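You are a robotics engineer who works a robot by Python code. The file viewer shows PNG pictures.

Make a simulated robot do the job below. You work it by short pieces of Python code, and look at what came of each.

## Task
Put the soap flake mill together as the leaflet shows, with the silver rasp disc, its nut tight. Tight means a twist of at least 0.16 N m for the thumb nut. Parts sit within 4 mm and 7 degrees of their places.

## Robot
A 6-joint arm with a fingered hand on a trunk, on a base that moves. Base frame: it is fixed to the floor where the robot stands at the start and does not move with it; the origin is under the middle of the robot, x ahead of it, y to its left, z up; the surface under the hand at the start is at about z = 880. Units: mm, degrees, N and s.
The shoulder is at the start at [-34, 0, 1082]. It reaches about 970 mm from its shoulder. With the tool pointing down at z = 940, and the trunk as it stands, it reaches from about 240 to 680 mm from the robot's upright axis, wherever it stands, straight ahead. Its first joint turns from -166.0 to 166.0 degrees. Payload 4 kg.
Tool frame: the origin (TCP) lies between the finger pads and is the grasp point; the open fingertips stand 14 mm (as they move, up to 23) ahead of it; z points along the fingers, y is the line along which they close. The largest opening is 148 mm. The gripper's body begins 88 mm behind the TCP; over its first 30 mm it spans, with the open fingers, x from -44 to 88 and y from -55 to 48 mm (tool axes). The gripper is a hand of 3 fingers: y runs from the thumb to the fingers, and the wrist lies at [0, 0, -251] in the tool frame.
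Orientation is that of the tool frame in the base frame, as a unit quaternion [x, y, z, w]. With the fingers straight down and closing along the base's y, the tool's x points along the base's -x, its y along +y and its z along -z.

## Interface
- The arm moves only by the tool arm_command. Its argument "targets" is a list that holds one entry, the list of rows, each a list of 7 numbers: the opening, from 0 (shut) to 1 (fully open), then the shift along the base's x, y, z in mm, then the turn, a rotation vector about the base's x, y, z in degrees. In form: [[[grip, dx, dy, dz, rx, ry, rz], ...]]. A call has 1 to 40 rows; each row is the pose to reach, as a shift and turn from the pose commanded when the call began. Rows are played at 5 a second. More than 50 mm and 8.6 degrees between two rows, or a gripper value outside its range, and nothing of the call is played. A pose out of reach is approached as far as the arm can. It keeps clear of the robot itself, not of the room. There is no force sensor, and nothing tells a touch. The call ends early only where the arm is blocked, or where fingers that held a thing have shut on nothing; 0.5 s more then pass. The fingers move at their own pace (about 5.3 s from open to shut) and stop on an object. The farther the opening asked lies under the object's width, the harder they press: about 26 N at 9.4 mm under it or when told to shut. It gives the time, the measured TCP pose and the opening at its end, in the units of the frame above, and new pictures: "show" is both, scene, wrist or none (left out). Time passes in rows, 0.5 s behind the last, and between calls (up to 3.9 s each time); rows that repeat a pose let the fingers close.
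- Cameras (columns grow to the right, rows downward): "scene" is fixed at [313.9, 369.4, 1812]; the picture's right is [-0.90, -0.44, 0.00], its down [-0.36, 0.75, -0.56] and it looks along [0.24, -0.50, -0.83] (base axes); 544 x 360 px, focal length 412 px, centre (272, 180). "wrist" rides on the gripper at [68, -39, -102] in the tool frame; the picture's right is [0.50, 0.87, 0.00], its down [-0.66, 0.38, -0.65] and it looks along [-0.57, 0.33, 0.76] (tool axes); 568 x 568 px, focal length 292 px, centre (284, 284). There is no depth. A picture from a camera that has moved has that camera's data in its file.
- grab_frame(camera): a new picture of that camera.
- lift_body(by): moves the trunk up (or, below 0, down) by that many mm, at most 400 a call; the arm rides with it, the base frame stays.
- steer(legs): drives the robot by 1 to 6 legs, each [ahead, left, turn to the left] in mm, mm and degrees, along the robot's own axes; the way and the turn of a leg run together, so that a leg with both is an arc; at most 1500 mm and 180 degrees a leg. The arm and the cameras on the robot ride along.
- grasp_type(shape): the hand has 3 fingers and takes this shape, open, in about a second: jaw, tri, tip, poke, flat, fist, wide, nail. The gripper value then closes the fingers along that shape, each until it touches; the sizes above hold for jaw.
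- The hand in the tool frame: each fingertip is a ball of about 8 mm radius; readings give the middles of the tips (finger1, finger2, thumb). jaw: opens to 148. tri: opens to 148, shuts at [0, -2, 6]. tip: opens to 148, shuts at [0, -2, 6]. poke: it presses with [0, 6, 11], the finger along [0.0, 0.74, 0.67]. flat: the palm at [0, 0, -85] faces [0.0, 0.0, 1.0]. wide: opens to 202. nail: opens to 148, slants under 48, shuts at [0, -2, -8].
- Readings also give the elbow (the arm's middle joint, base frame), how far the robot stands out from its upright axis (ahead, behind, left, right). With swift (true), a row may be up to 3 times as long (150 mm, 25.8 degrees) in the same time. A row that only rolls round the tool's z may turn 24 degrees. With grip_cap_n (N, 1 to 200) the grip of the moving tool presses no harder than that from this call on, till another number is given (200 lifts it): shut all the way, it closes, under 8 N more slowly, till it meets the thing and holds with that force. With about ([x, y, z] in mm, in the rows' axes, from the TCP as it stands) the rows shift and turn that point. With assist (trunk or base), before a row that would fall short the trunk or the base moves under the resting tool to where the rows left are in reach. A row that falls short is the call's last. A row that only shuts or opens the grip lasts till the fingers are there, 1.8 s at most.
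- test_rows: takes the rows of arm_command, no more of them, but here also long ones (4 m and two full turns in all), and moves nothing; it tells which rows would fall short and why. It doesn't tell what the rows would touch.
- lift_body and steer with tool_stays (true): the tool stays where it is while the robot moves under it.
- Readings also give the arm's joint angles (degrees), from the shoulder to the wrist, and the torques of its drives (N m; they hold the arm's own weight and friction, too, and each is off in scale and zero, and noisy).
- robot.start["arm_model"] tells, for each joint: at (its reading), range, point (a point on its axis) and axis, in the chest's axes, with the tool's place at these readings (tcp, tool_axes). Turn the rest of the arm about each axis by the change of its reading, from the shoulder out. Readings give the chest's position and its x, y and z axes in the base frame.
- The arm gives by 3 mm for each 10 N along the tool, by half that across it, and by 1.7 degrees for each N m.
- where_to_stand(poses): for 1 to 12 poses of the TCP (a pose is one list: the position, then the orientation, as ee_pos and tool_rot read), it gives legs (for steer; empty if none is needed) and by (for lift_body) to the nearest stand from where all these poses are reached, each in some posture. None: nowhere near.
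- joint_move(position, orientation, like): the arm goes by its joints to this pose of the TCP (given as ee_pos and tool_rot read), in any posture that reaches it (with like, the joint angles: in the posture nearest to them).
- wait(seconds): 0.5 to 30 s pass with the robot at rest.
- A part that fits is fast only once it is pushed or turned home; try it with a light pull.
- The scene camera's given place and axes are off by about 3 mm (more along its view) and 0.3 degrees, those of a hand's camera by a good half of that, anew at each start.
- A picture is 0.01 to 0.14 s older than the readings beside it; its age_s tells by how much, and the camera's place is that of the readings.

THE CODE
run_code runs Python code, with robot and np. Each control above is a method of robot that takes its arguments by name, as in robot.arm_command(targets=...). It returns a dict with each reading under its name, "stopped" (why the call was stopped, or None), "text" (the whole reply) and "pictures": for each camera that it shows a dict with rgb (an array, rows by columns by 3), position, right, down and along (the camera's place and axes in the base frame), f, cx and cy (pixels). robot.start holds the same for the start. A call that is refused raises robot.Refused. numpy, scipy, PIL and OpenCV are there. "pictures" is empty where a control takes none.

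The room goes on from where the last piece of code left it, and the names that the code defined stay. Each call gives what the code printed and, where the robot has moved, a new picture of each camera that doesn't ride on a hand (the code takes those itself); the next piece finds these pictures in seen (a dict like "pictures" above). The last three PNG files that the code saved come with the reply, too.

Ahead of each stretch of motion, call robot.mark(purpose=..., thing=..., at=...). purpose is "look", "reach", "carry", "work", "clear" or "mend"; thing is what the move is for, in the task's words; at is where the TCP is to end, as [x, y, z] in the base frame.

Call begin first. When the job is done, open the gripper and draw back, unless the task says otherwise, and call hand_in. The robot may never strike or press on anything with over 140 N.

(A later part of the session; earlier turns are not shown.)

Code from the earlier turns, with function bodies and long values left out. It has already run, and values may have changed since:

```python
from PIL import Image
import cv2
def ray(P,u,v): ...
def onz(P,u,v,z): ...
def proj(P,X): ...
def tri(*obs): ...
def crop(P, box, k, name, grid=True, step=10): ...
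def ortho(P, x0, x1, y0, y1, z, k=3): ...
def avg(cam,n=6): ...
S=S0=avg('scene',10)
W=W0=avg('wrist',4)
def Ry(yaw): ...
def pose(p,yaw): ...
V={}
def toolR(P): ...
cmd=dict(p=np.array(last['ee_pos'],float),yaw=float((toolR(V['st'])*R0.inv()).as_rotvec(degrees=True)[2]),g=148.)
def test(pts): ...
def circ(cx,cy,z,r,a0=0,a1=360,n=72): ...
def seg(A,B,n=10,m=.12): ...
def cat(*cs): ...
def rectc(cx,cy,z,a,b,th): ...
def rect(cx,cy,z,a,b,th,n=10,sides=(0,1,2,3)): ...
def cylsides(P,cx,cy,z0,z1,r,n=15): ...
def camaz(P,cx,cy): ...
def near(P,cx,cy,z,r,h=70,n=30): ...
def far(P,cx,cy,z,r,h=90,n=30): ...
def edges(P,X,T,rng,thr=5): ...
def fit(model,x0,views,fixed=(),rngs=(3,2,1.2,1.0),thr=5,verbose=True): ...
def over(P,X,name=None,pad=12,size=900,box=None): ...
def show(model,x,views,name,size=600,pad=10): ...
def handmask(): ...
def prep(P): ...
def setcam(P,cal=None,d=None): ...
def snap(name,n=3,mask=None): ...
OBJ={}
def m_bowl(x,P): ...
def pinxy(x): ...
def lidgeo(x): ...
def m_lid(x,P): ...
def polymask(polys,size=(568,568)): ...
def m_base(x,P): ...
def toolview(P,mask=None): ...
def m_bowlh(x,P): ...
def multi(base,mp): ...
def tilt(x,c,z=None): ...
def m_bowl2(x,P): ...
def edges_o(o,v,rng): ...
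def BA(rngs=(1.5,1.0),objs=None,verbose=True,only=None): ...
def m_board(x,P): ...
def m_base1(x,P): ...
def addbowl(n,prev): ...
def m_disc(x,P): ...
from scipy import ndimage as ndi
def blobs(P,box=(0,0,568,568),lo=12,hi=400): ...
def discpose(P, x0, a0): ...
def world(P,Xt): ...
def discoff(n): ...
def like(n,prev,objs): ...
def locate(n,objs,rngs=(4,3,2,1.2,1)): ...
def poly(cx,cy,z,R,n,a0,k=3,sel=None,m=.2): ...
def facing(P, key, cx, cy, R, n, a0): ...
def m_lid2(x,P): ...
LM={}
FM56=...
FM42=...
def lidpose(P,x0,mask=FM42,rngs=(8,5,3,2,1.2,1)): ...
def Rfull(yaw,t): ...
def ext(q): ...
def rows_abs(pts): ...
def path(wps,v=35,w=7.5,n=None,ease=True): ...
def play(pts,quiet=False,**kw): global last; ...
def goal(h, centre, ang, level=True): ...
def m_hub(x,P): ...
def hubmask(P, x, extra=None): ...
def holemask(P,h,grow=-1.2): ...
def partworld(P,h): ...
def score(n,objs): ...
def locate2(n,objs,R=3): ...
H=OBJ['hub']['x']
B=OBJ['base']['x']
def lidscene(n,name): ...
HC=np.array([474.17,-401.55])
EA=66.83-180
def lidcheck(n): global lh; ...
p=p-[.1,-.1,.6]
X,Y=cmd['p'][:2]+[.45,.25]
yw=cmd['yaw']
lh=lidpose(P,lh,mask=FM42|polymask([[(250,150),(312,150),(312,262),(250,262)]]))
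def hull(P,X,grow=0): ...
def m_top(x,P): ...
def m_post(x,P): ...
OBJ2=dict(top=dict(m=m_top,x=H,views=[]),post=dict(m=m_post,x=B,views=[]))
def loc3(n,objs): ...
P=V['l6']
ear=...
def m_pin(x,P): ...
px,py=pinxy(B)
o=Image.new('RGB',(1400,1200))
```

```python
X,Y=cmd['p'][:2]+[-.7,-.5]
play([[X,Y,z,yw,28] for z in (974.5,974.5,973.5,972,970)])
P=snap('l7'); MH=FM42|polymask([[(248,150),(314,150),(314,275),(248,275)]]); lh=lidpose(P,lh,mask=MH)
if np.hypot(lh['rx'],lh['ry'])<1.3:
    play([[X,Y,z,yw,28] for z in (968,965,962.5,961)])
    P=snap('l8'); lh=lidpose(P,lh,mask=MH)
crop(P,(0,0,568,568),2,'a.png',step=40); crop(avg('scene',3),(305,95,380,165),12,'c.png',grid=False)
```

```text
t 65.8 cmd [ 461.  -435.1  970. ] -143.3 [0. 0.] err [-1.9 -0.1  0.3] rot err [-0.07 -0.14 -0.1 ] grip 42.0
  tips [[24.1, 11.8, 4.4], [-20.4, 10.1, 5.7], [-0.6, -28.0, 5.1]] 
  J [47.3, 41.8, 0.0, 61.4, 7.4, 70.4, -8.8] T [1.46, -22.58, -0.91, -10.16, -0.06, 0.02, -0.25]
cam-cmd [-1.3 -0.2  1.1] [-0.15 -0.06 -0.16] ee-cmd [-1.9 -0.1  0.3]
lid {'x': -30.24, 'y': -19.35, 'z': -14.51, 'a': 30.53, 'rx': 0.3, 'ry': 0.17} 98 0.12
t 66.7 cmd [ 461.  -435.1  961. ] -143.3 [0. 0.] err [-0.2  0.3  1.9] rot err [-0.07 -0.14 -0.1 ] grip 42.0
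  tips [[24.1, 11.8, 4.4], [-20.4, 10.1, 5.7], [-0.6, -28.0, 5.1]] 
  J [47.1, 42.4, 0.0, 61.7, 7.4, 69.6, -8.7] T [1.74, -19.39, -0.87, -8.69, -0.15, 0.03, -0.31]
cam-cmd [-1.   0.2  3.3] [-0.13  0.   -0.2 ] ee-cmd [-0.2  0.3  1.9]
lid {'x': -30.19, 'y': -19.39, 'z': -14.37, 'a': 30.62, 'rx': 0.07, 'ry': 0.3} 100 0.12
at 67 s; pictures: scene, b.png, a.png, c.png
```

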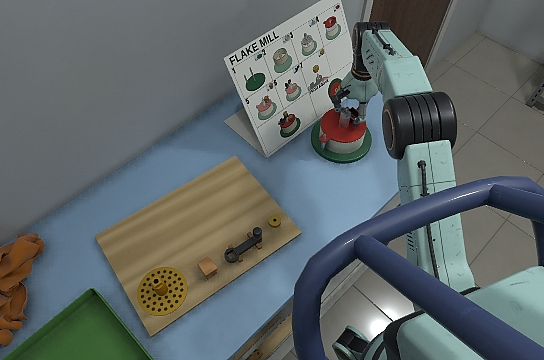

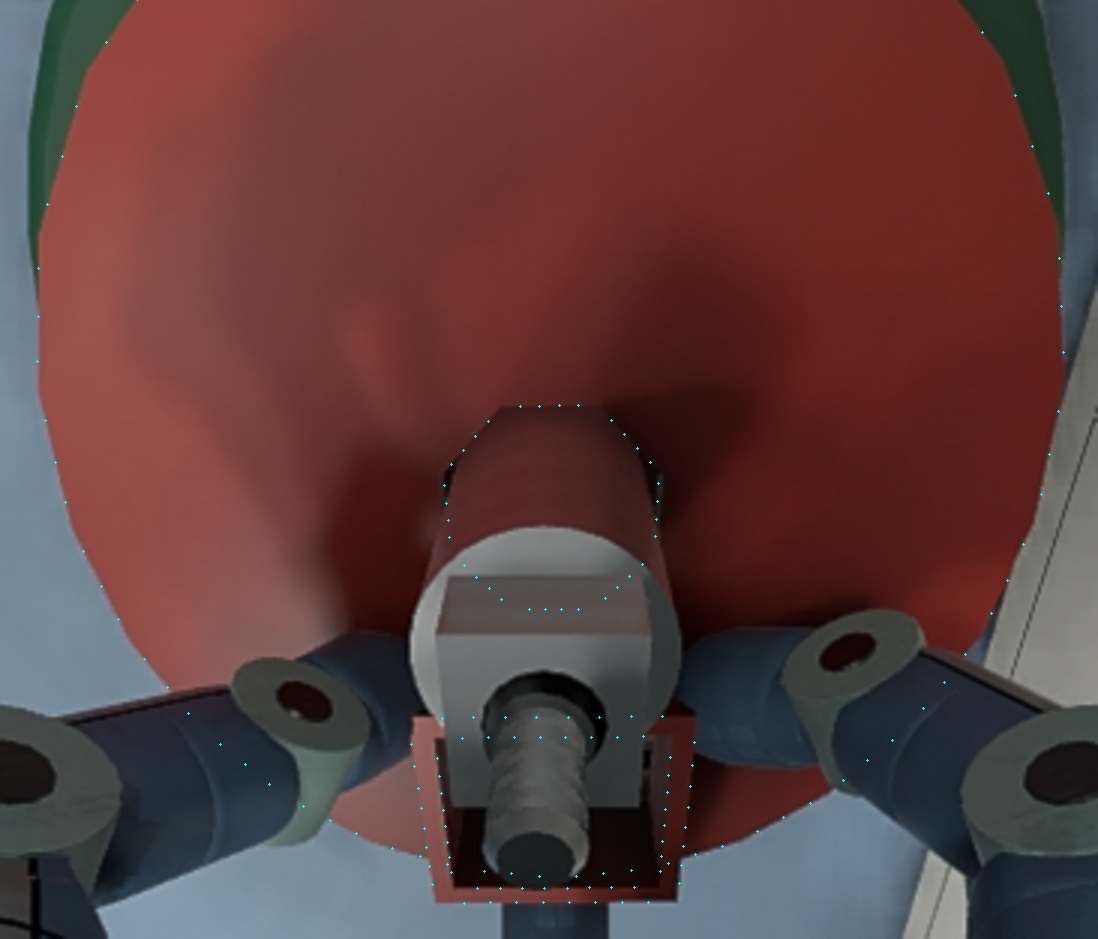

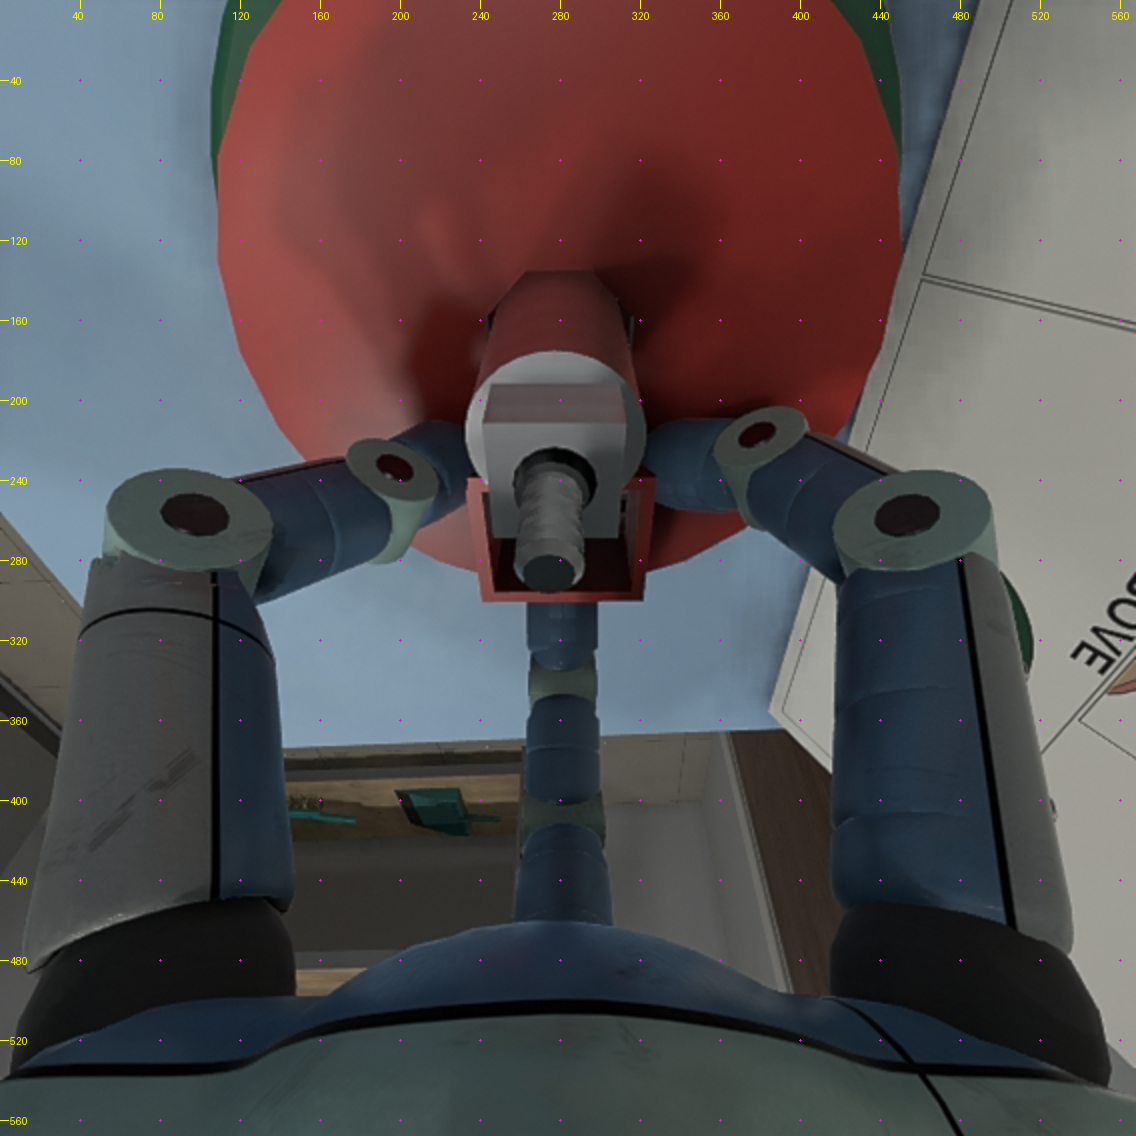

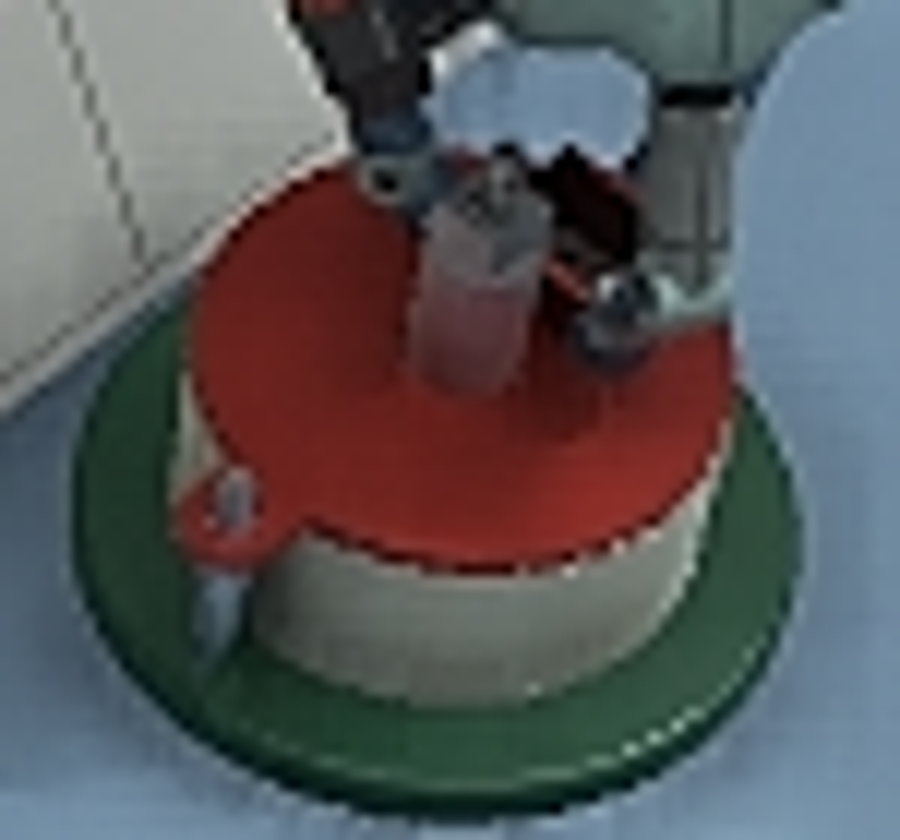

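```python
for o in ('hub','base'): OBJ[o]['views']=[v for v in OBJ[o]['views'] if v!='l5']
K=[tri((S0,190+79/11,205+645/11),(W0,368.6,403.3)),tri((S0,190+178/11,205+775/11),(W0,382.8,398.6)),tri((S0,190+299/11,205+692/11),(W0,378.2,393)),tri((S0,190+198/11,205+562/11),(W0,363.6,397.5))]
print(K); K=np.array([k[0] for k in K]); print(K.mean(0),np.linalg.norm(np.diff(np.vstack([K,K[:1]]),axis=0),axis=1))
def boxedges(P,key,cx,cy,z0,z1,a,b,th,top=True,n=8):
    c_=P.setdefault('_face',{})
    if key not in c_:
        N=np.array([[np.cos(np.radians(th+90*i)),np.sin(np.radians(th+90*i))] for i in range(4)]); c_[key]=((P['position'][:2]-[cx,cy])@N.T-np.array([a,b,a,b])/2)>0
    f=c_[key]; K0=rectc(cx,cy,z0,a,b,th); K1=rectc(cx,cy,z1,a,b,th); c=[]
    for i in range(4):
        if top: c.append(seg(K1[i],K1[(i+1)%4],n))
        if f[i]: c.append(seg(K0[i],K0[(i+1)%4],n))
        if f[i]!=f[i-1]: c.append(seg(K0[i],K1[i],5))
    return cat(*c)
def m_block(x,P):
    return tilt(x,cat(boxedges(P,'cap',x['x'],x['y'],x['z']-x['t'],x['z'],x['ca'],x['cb'],x['a']),boxedges(P,'stem',x['x'],x['y'],x['z']-x['h'],x['z']-x['t']-8,x['sa'],x['sb'],x['a'],False)))
bk=fit(m_block,dict(x=K[:,0].mean(),y=K[:,1].mean(),z=K[:,2].mean(),a=-117.3,ca=32,cb=36,t=9,h=K[:,2].mean()-891.6,sa=26,sb=30),['s0','w0','st'],fixed=('t',),rngs=(1.5,1.2,1))
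show(m_block,bk,['s0','w0','st'],'a.png')
o=Image.new('RGB',(1400,700)); o.paste(crop(V['r1'],(222,420,262,455),17,None,grid=False).rotate(195),(0,0)); o.paste(crop(V['c1'],(128,345,168,380),17,None,grid=False).rotate(200),(700,0)); o.save('b.png')
```

```text
[(array([630.2, 122.4, 929.2]), [0.4, 0.4]), (array([597.3, 137.3, 928.5]), [0.3, 0.3]), (array([584., 111., 928.]), [0.0, 0.0]), (array([617.3,  95.7, 928. ]), [0.3, 0.3])]
[607.2   116.6   928.425] [36.12353803 29.47592238 36.64669153 29.67726402]
{'x': 606.72, 'y': 116.28, 'z': 929.31, 'a': -118.78, 'ca': 30.77, 'cb': 37.78, 't': 9, 'h': 37.44, 'sa': 25.83, 'sb': 29.88} [(84, 0.16), (82, 0.23), (80, 0.22)]
at 67 s; pictures: a.png, b.png
```

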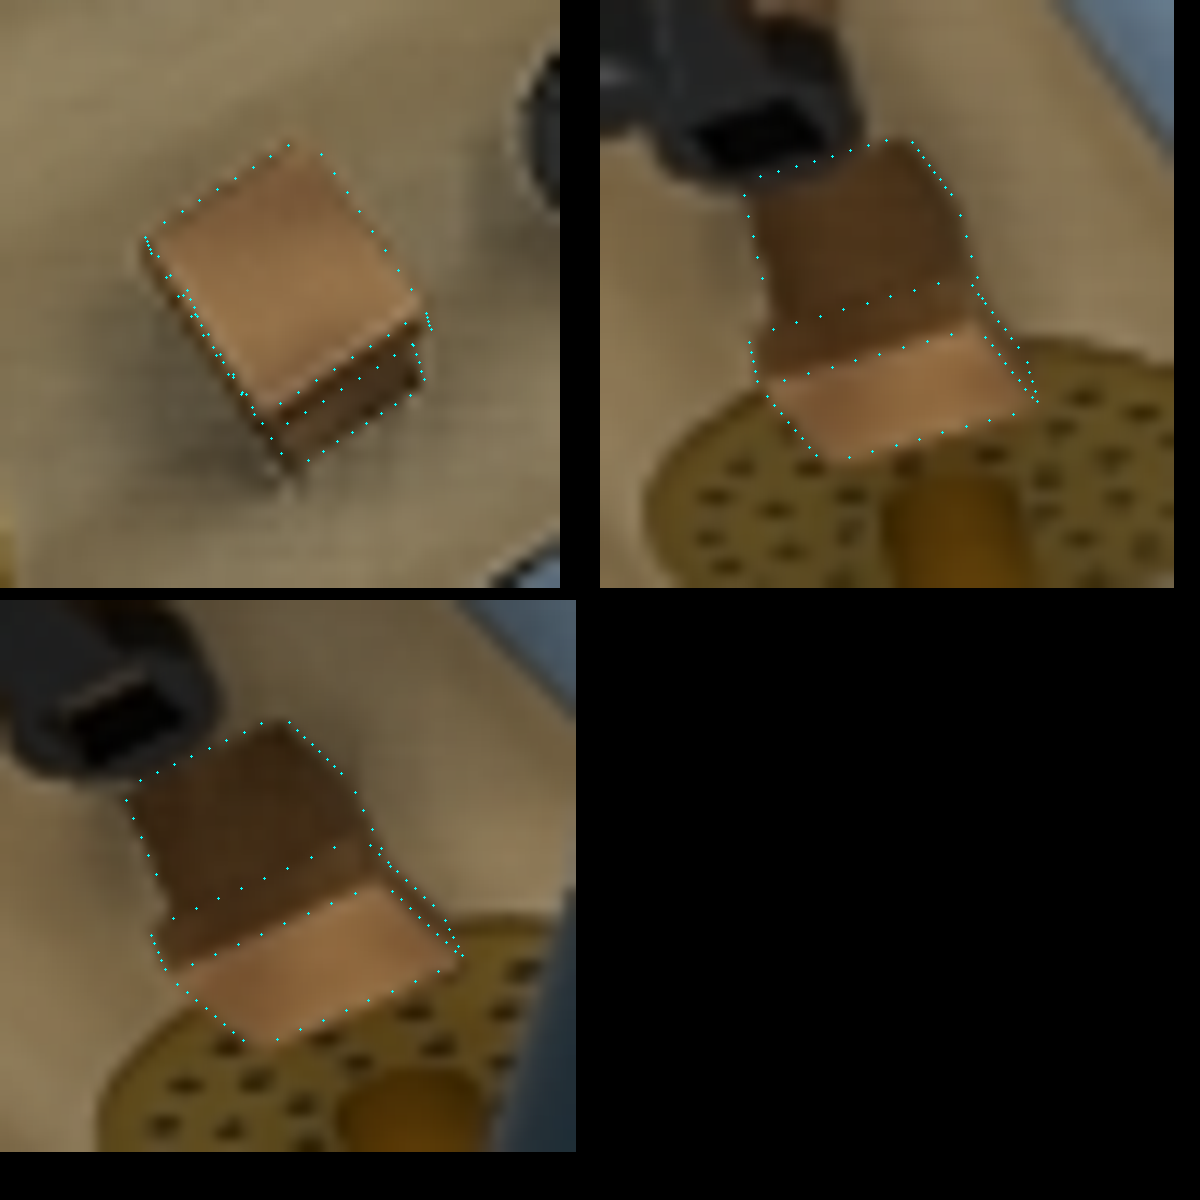

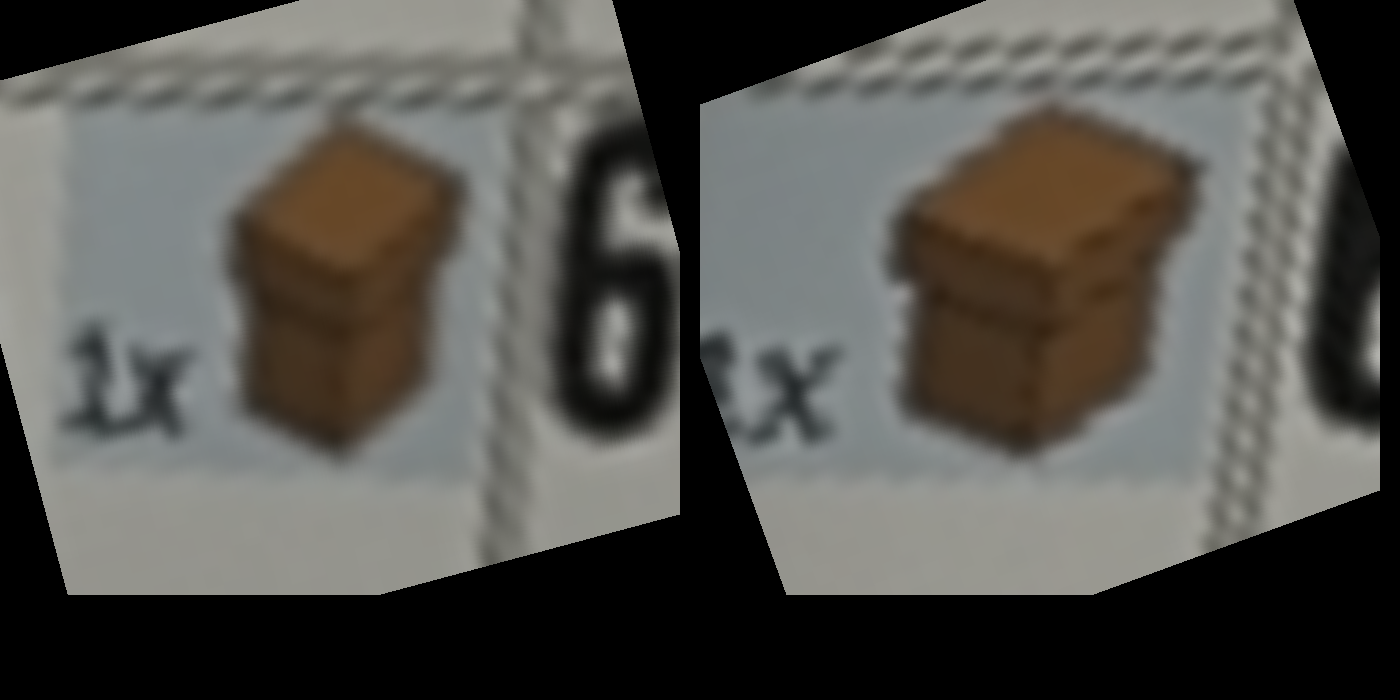

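```python
X,Y=cmd['p'][:2]
robot.mark(purpose='clear',thing='lid',at=[464,-428,1040])
play([[X,Y,962.5,yw,45],[X,Y,963,yw,52],[X,Y,963,yw,56],[X,Y,964,yw,56],[X,Y,974,yw,56],[X,Y,996,yw,56],[X,Y,1022,yw,56],[X+2,Y+6,1040,yw,56]])
P=snap('r3'); crop(P,(0,0,568,568),2,'a.png',step=40)
u=np.array([np.cos(np.radians(62.7)),np.sin(np.radians(62.7))]); G=np.array([bk['x'],bk['y']])+3.5*u
robot.mark(purpose='reach',thing='pusher',at=[float(G[0]),float(G[1]),929])
play(path([[520,-220,1035,-145,56],[600,90,985,-147.3,56],[*G,952,-147.3,56]],v=42))
P=snap('k0'); crop(P,(0,0,568,568),2,'b.png',step=40)
```

```text
t 69.4 cmd [ 463.  -429.1 1040. ] -143.3 [0. 0.] err [-1.2 -0.1  1.4] rot err [-0.04 -0.25  0.05] grip 55.4
  tips [[30.8, 18.5, 5.6], [-30.1, 17.3, 6.1], [-0.4, -36.1, 6.0]] 
  J [47.7, 38.6, 0.0, 55.6, 7.2, 79.4, -8.0] T [1.47, -21.01, -0.78, -10.82, -0.02, 0.08, -0.26]
cam-cmd [-1.9  1.5  1.6] [-0.13 -0.1  -0.11] ee-cmd [-1.2 -0.1  1.4]
t 73.0 cmd [608.3 119.4 952. ] -147.3 [0. 0.] err [-0.5 -2.2  0. ] rot err [-0.03  0.11  0.29] grip 55.3
  tips [[30.8, 18.5, 5.6], [-30.1, 17.3, 6.1], [-0.4, -36.1, 6.0]] 
  J [-14.4, 17.5, 0.0, 104.2, -3.3, 49.4, 60.6] T [-1.04, -16.09, -0.76, -8.66, 0.0, -0.05, -0.25]
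cam-cmd [0.1 0.5 0.9] [-0.34  0.13  0.27] ee-cmd [-0.5 -2.2  0. ]
at 73 s; pictures: scene, a.png, b.png
```

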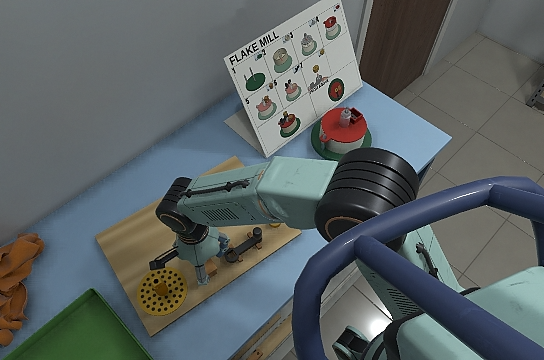

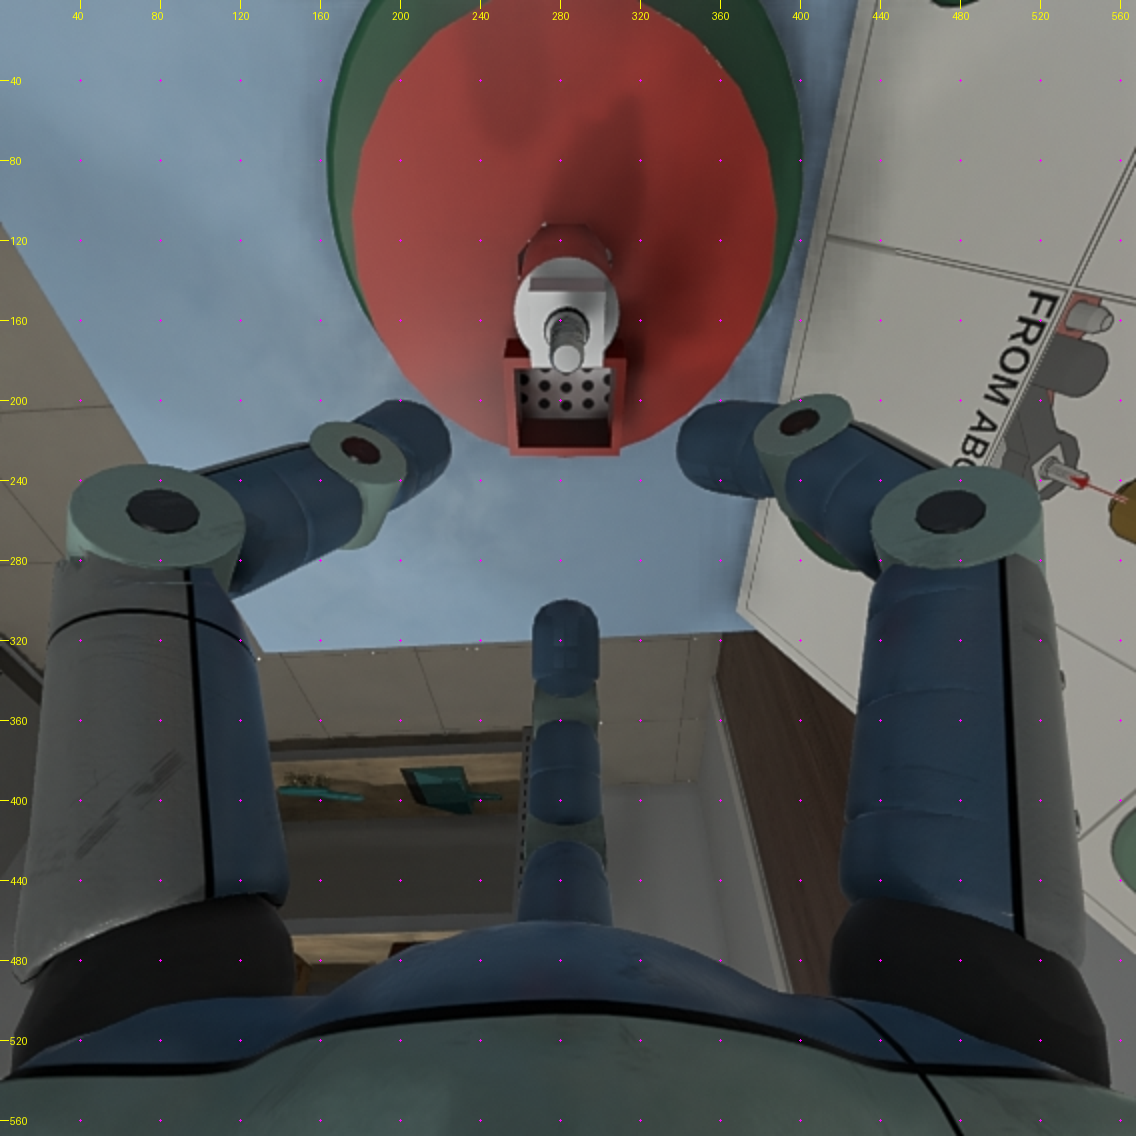

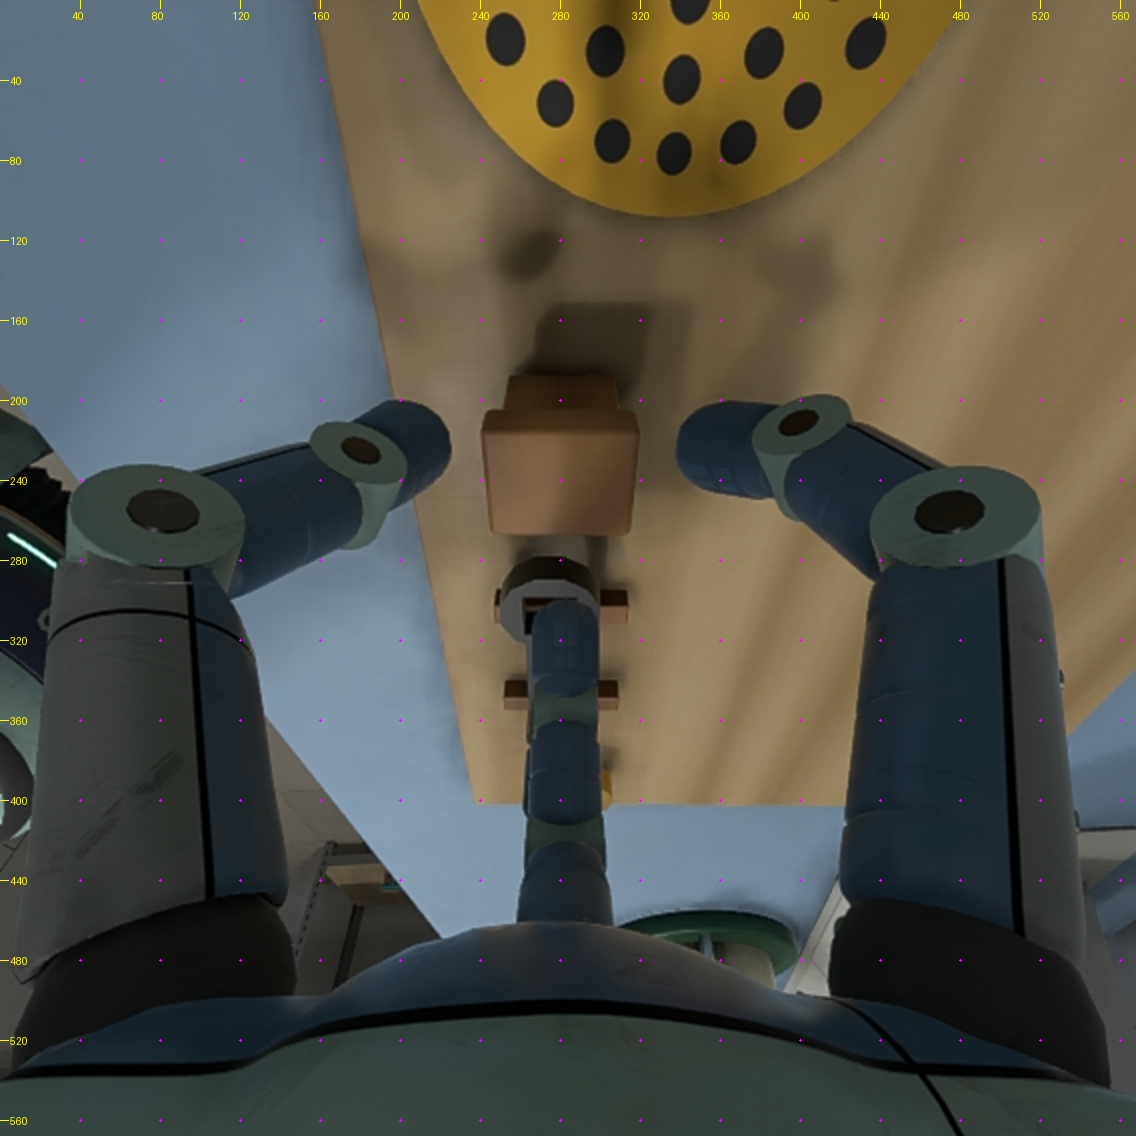

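```python
for n,P in V.items(): P['name']=n
KM={}
bk.update(a=-117.3,t=10)
bk=fit(m_block,bk,['k0'],fixed=('z','h','sa'),rngs=(4,3,2,1))
OBJ['block']=dict(m=multi(m_block,KM),x=bk,views=['s0','w0','st','k0'])
OBJ['board']['views'].append('k0'); OBJ['board']['masks']['k0']=FM56
L=OBJ['lid']['x']; L.update(x_f=474,y_f=-402.3,z_f=948,a_f=-113); LM.update(r3='f',s_r3='f',s_k0='f')
OBJ['lid']['views']+=['r3','s_k0']; OBJ['lid']['masks']['r3']=FM56|polymask([[(255,128),(312,128),(312,186),(255,186)]])
OBJ['lid']['masks']['s_k0']=polymask([[(336,100),(352,100),(352,130),(336,130)]],(544,360))
OBJ['base']['views'].append('r3'); OBJ['base']['masks']['r3']=~polymask([[(150,0),(200,0),(170,80),(172,140),(150,140)],[(365,0),(410,0),(410,140),(390,140),(392,80)],[(273,165),(294,165),(294,189),(273,189)]])
locate2('r3',['base'])
BA(rngs=(2.5,1.5,1.2,1),only=['block','lid','base'])
bk=OBJ['block']['x']; show(m_block,bk,['k0'],'a.png',size=1000); o=OBJ['lid']; show(o['m'],o['x'],['r3'],'b.png',size=1000)
```

```text
{'x': 605.46, 'y': 117.48, 'z': 929.31, 'a': -117.51, 'ca': 30.03, 'cb': 37.47, 't': 12.29, 'h': 37.44, 'sa': 25.83, 'sb': 30.27} [(66, 0.19)]
r3 d [ 1.1  -0.89  0.36 -0.01 -0.02 -0.  ] tcp-cmd [-0.44 -0.16  1.87] n 59 med 0.13
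base/l3:22:0.36 base/l4:22:0.27 board/r2:37:0.39 disc/s0:107:0.25 bc2/st:2:1.16 silver/st:2:0.68 
wrist [ 0.2   0.07  0.83 -0.15 -0.04 -0.15] sd [0.18 0.17 1.32 0.03 0.03 0.04] scene [-0.33  2.32  5.92  0.27 -0.09  0.25]
l0 [-0.85  0.63 -0.1   0.    0.01  0.  ] [ 0.9   2.86 -0.31]
l3 [-0.63  0.32 -0.04  0.01  0.01  0.01] [-0.65  0.09  1.29]
l4 [ 0.11 -0.21  0.17 -0.01  0.02 -0.01] [-0.24  0.11  0.23]
r3 [ 0.25 -0.22  0.25 -0.01 -0.02 -0.  ] [-1.29  0.51  1.76]
k0 [ 0.42 -0.35 -0.07 -0.    0.   -0.01] [ 0.19 -1.21  0.38]
block {'x': 606.48, 'y': 117.08, 'z': 929.64, 'a': -117.66, 'ca': 30.28, 'cb': 37.33, 't': 11.95, 'h': 37.78, 'sa': 25.75, 'sb': 30.0}
lid {'x': 739.16, 'y': 24.61, 'z': 896.21, 't': 4.48, 'r': 63.63, 'rh': 14.23, 'a': -27.26, 'dc': 35.97, 'de': 76, 're': 12.98, 'ia': 27.66, 'ib': 31.75, 'oa': 33.95, 'ob': 38.1, 'hc': 17.23, 'x_f': 473.33, 'y_f': -401.84, 'z_f': 948.22, 'a_f': -113.52}
base {'x': 473.68, 'y': -401.81, 'z': 894.46, 'r': 87.15, 'z0': 881.46, 'zt': 1015.07, 'rp': 4.93, 'rt': 3.86, 'd': 76.22, 'a': 66.86, 'zp': 959.78, 'rq': 4.87, 'x0': 481.39, 'y0': -312.96, 'a0': 70.87, 'x1': 478.49, 'y1': -357.6, 'a1': 70.5, 'zs': 999.1, 'rf': 2.93, 'bv': 2.28, 'r2': 87.59}
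at 73 s; pictures: a.png, b.png
```

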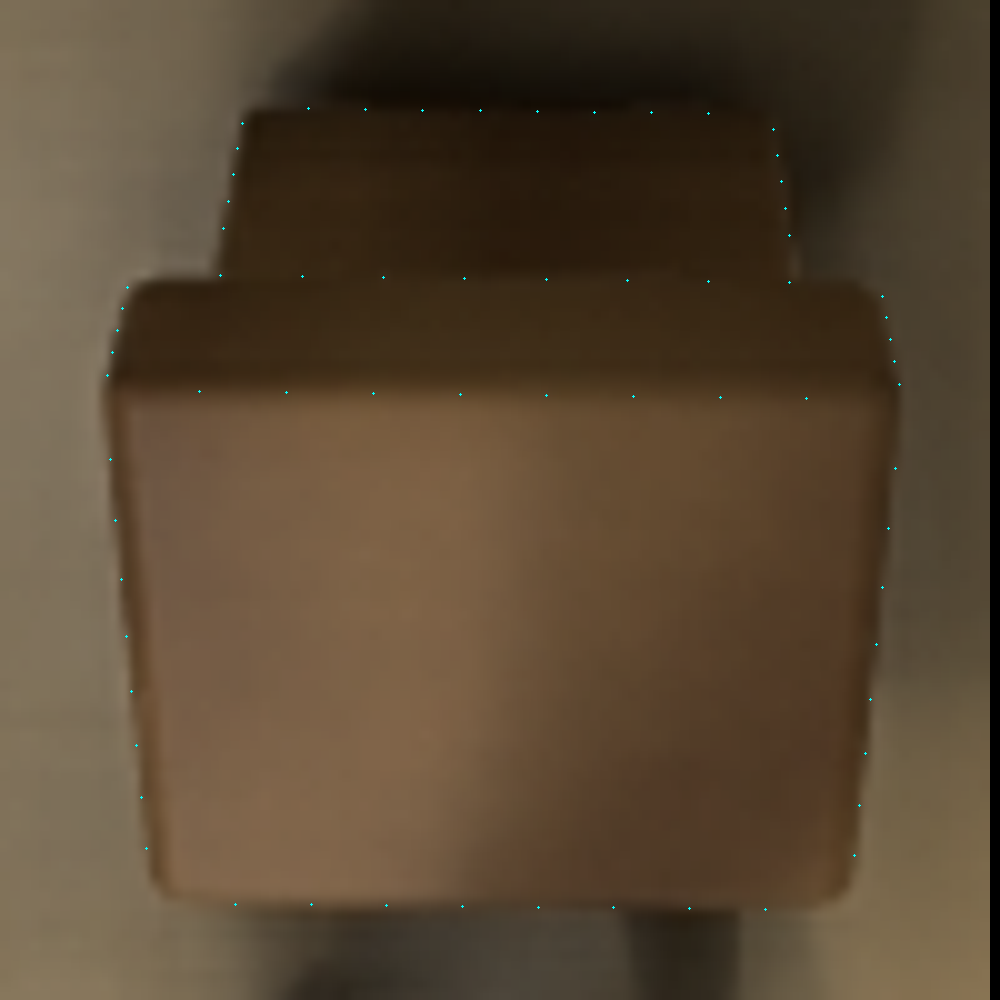

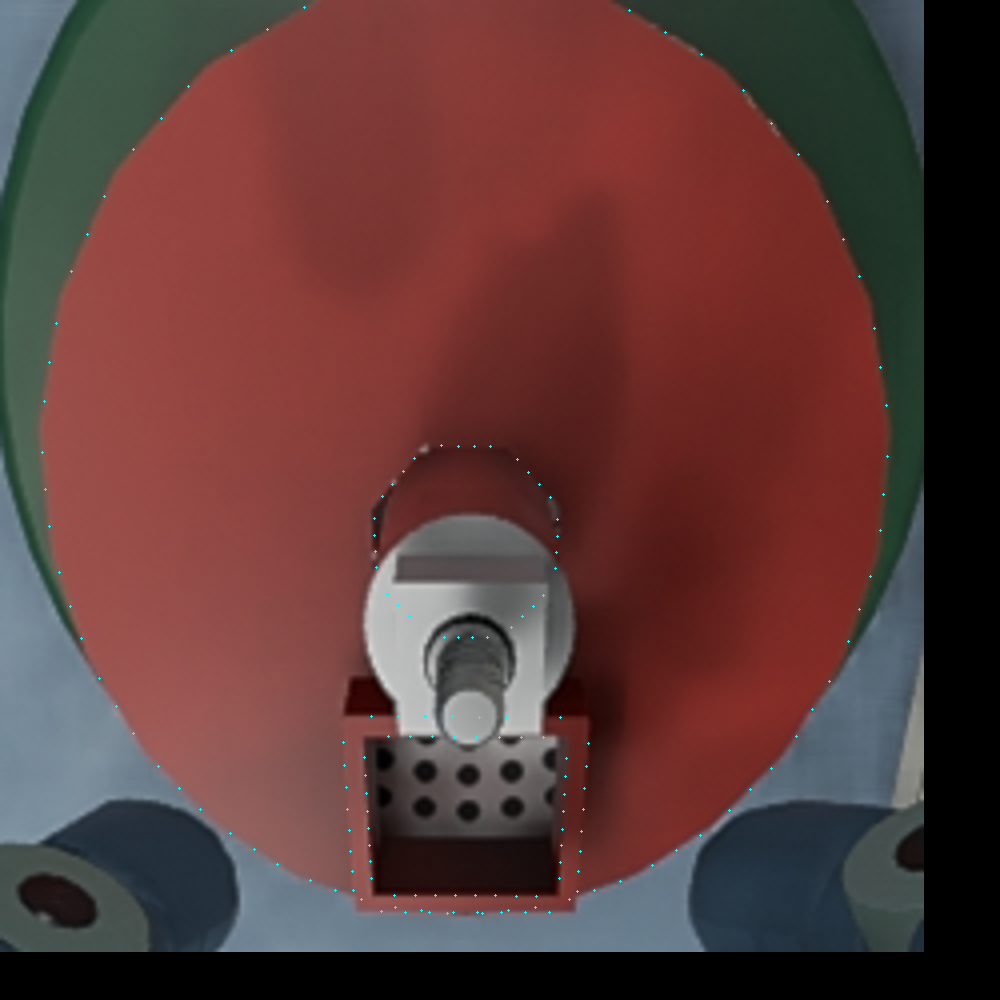

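```python
X,Y=608.1,120.1; yk=-147.5
play([[X,Y,948,yk,55],[X,Y,940,yk,55],[X,Y,933,yk,55],[X,Y,929,yk,52],[X,Y,928.3,yk,48],[X,Y,928.3,yk,26],[X,Y,928.3,yk,26]],grip_cap_n=15)
P=snap('k1'); crop(P,(140,130,430,400),4,'a.png',step=20)
def heldpose(P,model,shape,x0,mask,name='b.png',rngs=(8,5,3,2,1.2,1),thr=3,free=('x','y','z','a','rx','ry')):
    Q=toolview(P,mask); x={**shape,'rx':0,'ry':0,**x0}
    x=fit(model,x,[Q],fixed=[k for k in x if k not in ('x','y','a') or k not in free],rngs=rngs[:2],verbose=False,thr=thr)
    x=fit(model,x,[Q],fixed=[k for k in x if k not in free],rngs=rngs[2:],verbose=False,thr=thr)
    e,n,ok=edges(Q,*model(x,Q),1.5,thr); r=((proj(Q,model(x,Q)[0])-e)*n).sum(1)[ok]
    o={k:x[k] for k in ('x','y','z','a','rx','ry')}; print('held',{k:round(v,2) for k,v in o.items()},ok.sum(),np.median(np.abs(r)).round(2)); over(Q,model(x,Q)[0],name,size=1000,pad=25); return o
kh=heldpose(P,m_block,bk,dict(x=2,y=1,z=1,a=30),None)
```

```text
t 75.2 cmd [608.1 120.1 928.3] -147.5 [0. 0.] err [ 0.6 -0.1 -1.3] rot err [-0.17  0.19 -0.09] grip 42.4
  tips [[23.4, 14.4, 4.9], [-22.3, 12.4, 5.0], [-0.2, -28.0, 4.7]] 
  J [-14.6, 19.6, 0.0, 105.4, -3.4, 46.1, 61.4] T [-0.96, -16.17, -0.96, -8.76, -0.04, 0.04, -0.26]
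cam-cmd [ 0.1 -0.2  0.5] [-0.23  0.24 -0.08] ee-cmd [ 0.6 -0.1 -1.3]
held {'x': 4.06, 'y': 2.04, 'z': 2.48, 'a': 31.83, 'rx': 0.25, 'ry': 0.4} 64 0.19
at 75 s; pictures: scene, a.png, b.png
```

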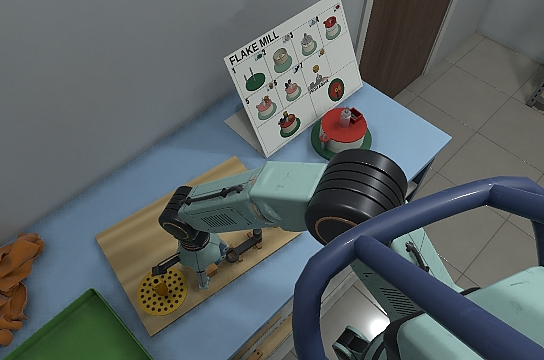

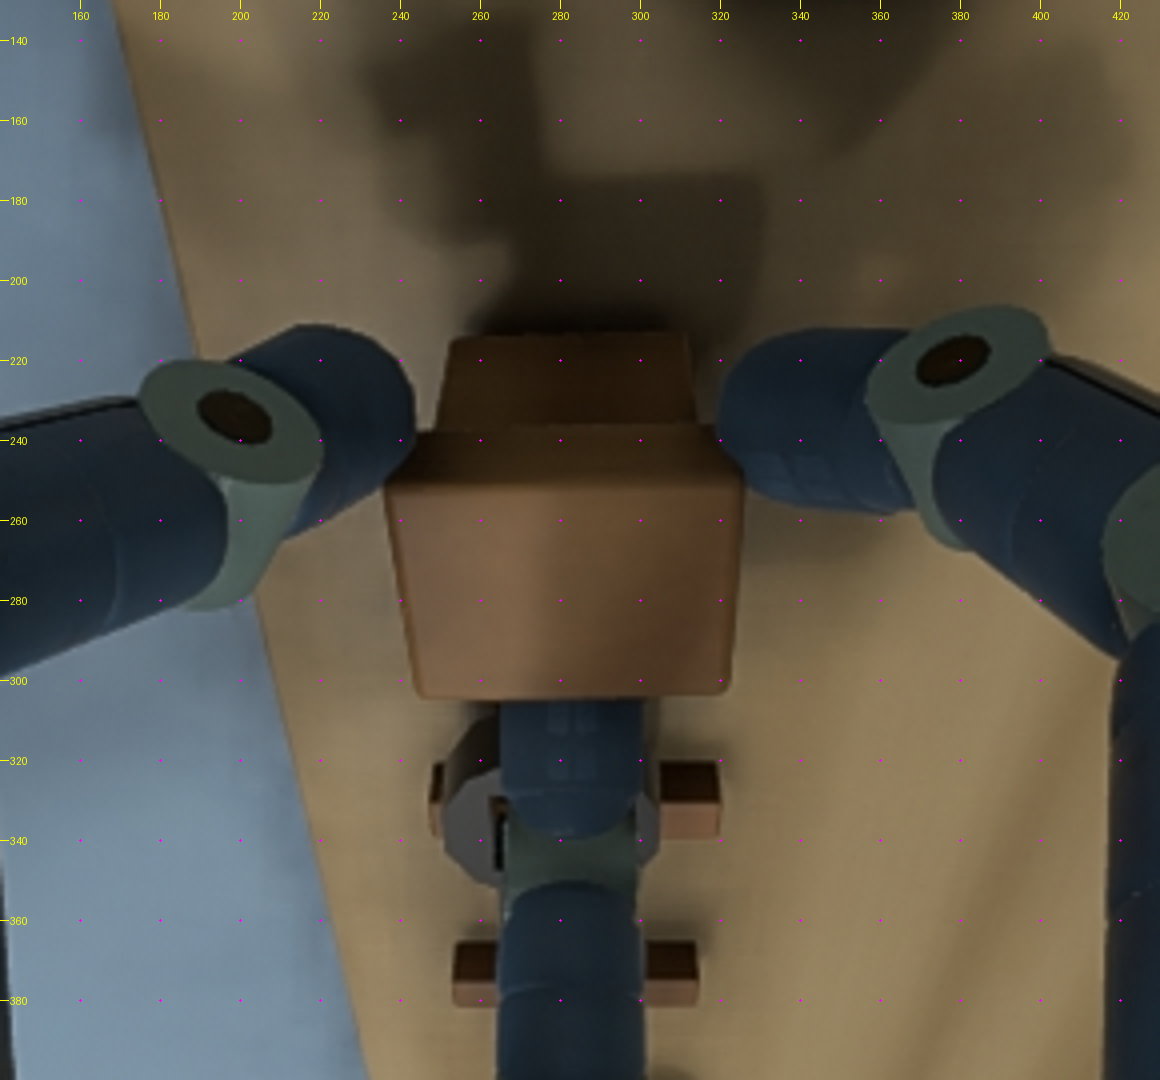

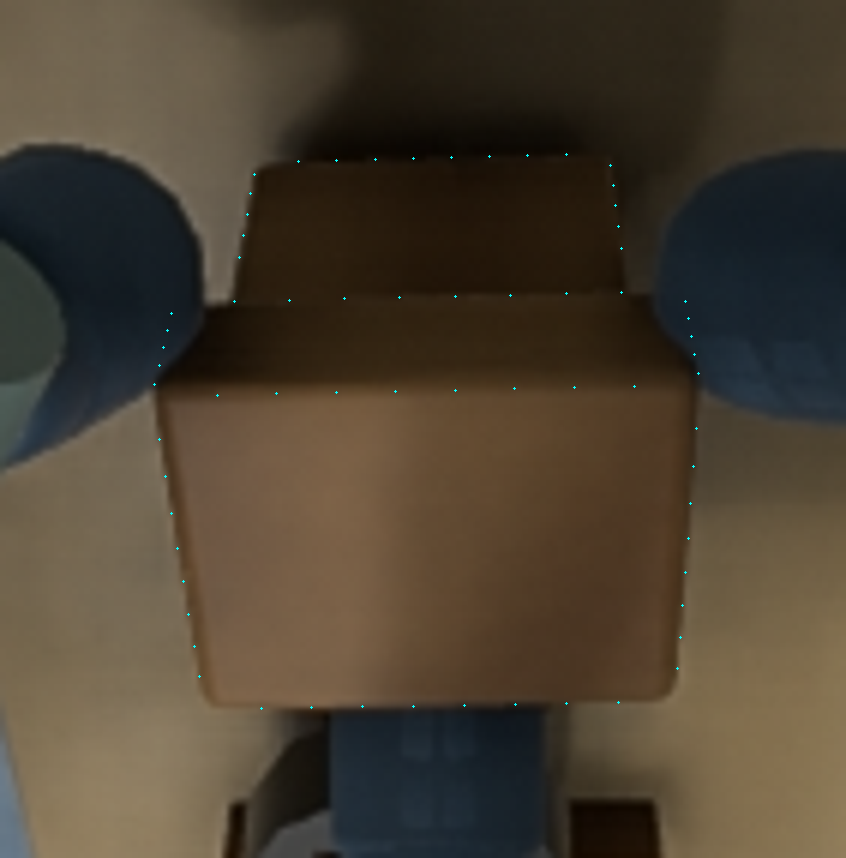

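```python
L=OBJ['lid']['x']; LF={**L,**{k:L[k+'_f'] for k in 'xyza'}}; CH=lidgeo(LF)[0]; ZC=LF['z']+LF['hc']; print(CH,ZC)
p,yw,t=goal(kh,[*CH,ZC+bk['h']+4],LF['a'],level=False); p=p-[-.4,0,.6]
robot.mark(purpose='carry',thing='pusher',at=[float(p[0]),float(p[1]),975])
play(path([[606,114,962,yk,26],[560,-60,1040,-147,26],[478,-370,1062,yw,26],[p[0]+.5,p[1]+1,1050,yw,26],[p[0],p[1],1025,yw,26],[*p,yw,26]],v=36))
def blockcheck(n):
    global kh
    P=snap(n); P['name']=n; kh=heldpose(P,m_block,bk,kh,None,rngs=(5,4,3,2,1.2,1)); c,Rw=partworld(P,kh)
    bm=hull(P,c+Rw.apply(np.vstack([rectc(0,0,0,31,38,0),rectc(0,0,-12,31,38,0)])),3)|hull(P,c+Rw.apply(np.vstack([rectc(0,0,0,26,30,0),rectc(0,0,-38,26,30,0)])),2)
    hm=hull(P,np.vstack([circ(B['x'],B['y'],z,r,n=24)[0] for z,r in ((955,13.5),(986,13.5),(998,12))]),2)|hull(P,np.vstack([circ(B['x'],B['y'],z,4.5,n=24)[0] for z in (998,1015)]),2)
    LM[n]='f'; OBJ['lid']['masks'][n]=FM42|bm|hm
    loc3(n,['lid','post']); c,Rw=partworld(P,kh); bot=c+Rw.apply([0,0,-bk['h']])
    print('bottom',bot.round(2),Rw.as_euler('zxy',degrees=True).round(2),'off',(CH-bot[:2]).round(2))
    over(n,np.vstack([OBJ['lid']['m'](L,P)[0],m_post(B,P)[0]]),'a.png',size=1100); return CH-bot[:2]
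off=blockcheck('k2')
```

```text
[ 458.97143232 -434.82626155] 965.449709100265
t 79.8 cmd [ 461.6 -430.8 1004.1] -145.4 [0. 0.] err [ 0.2 -0.2  0.4] rot err [-0.18  0.18 -0.21] grip 42.4
  tips [[23.0, 13.3, 4.8], [-21.5, 12.8, 4.9], [-0.2, -28.0, 4.7]] 
  J [47.2, 40.1, 0.0, 59.1, 7.0, 74.4, -5.9] T [1.55, -22.31, -0.88, -10.01, -0.07, -0.04, -0.3]
cam-cmd [-0.4  0.   0.2] [-0.2   0.23 -0.3 ] ee-cmd [ 0.2 -0.2  0.4]
held {'x': 4.19, 'y': 1.44, 'z': 2.29, 'a': 31.62, 'rx': 1.26, 'ry': 0.51} 65 0.12
k2 d [ 0.9  -0.04 -0.48 -0.01 -0.01 -0.  ] tcp-cmd [ 0.8  -0.12 -0.19] n 88 med 0.21
bottom [ 460.33 -435.13  968.51] [-113.98   -0.95   -0.94] off [-1.36  0.3 ]
at 80 s; pictures: scene, b.png, a.png
```

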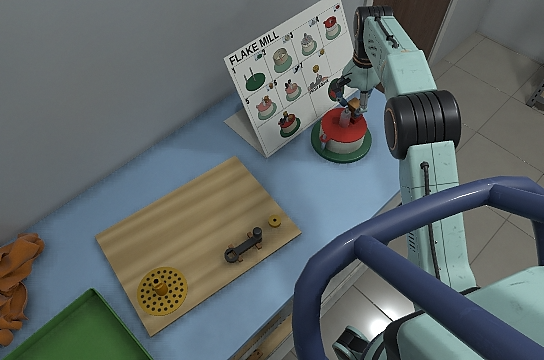

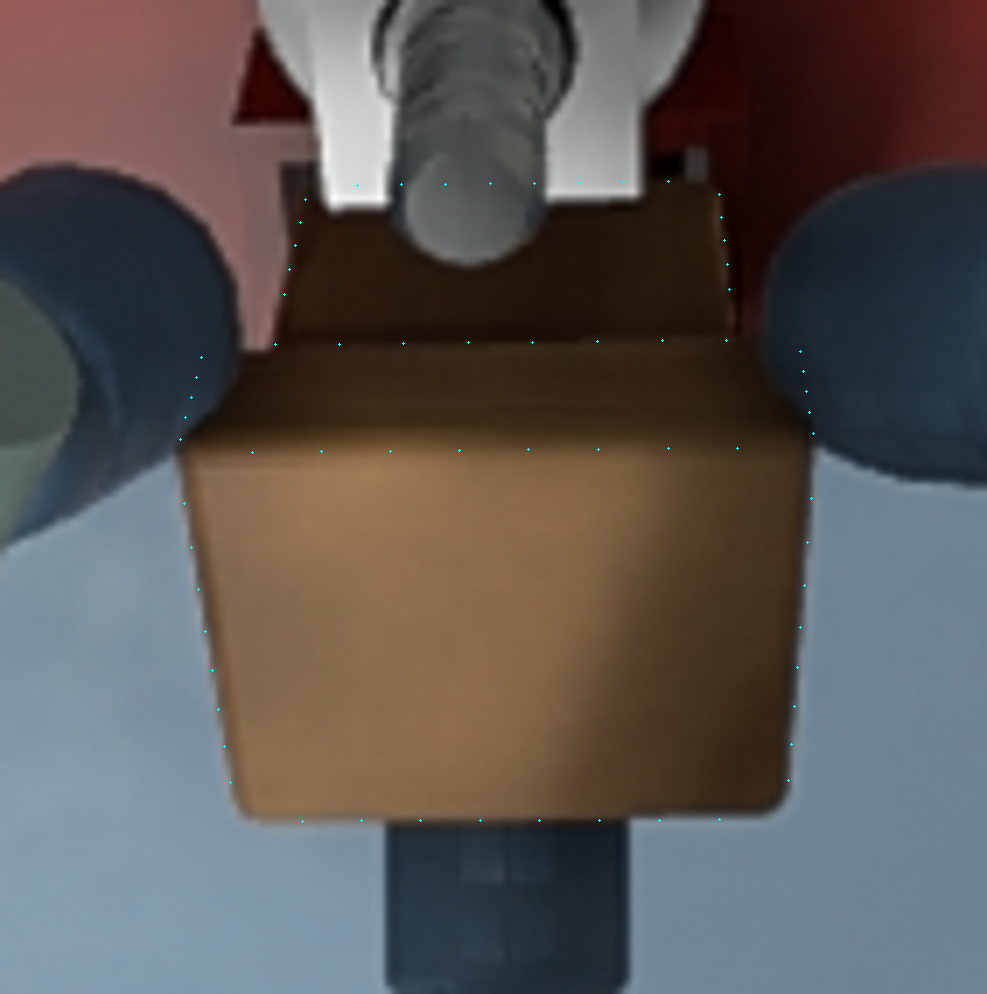

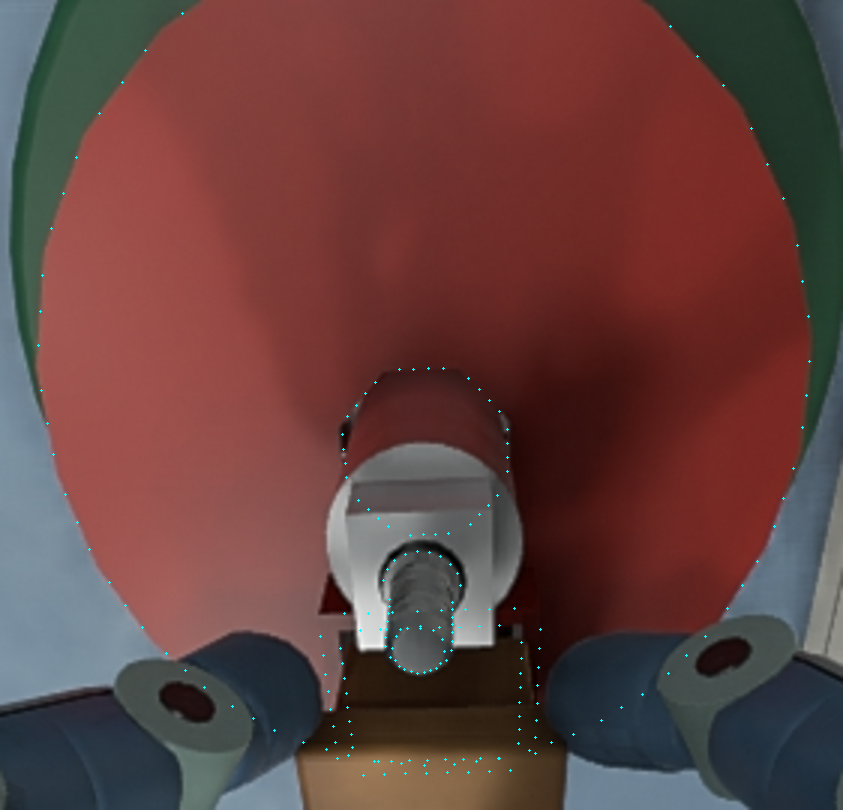

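```python
X,Y=cmd['p'][:2]+[-.8,.35]; yw=cmd['yaw']+.4
play([[X,Y,z,yw,26] for z in (1003.5,1002.7,1001.7,1000.5,999,997.5)])
off=blockcheck('k3')
```

```text
t 81.3 cmd [ 460.8 -430.5  997.5] -145.0 [0. 0.] err [-0.3  0.6  0.1] rot err [-0.14  0.07 -0.13] grip 42.4
  tips [[23.0, 13.3, 4.8], [-21.5, 12.8, 4.9], [-0.2, -28.0, 4.7]] 
  J [47.3, 40.0, 0.0, 60.3, 7.0, 73.3, -6.7] T [1.59, -20.99, -0.76, -10.73, -0.06, 0.01, -0.3]
cam-cmd [-0.6  0.8  1.1] [-0.3   0.18 -0.07] ee-cmd [-0.3  0.6  0.1]
held {'x': 4.18, 'y': 1.47, 'z': 2.28, 'a': 31.45, 'rx': 0.39, 'ry': 0.48} 64 0.12
k3 d [ 0.18 -0.69 -0.55 -0.02 -0.02  0.  ] tcp-cmd [-0.24  0.01  0.04] n 89 med 0.2
bottom [ 458.27 -434.25  962.06] [-113.6    -0.29   -0.5 ] off [ 0.7  -0.57]
at 81 s; pictures: scene, b.png, a.png
```

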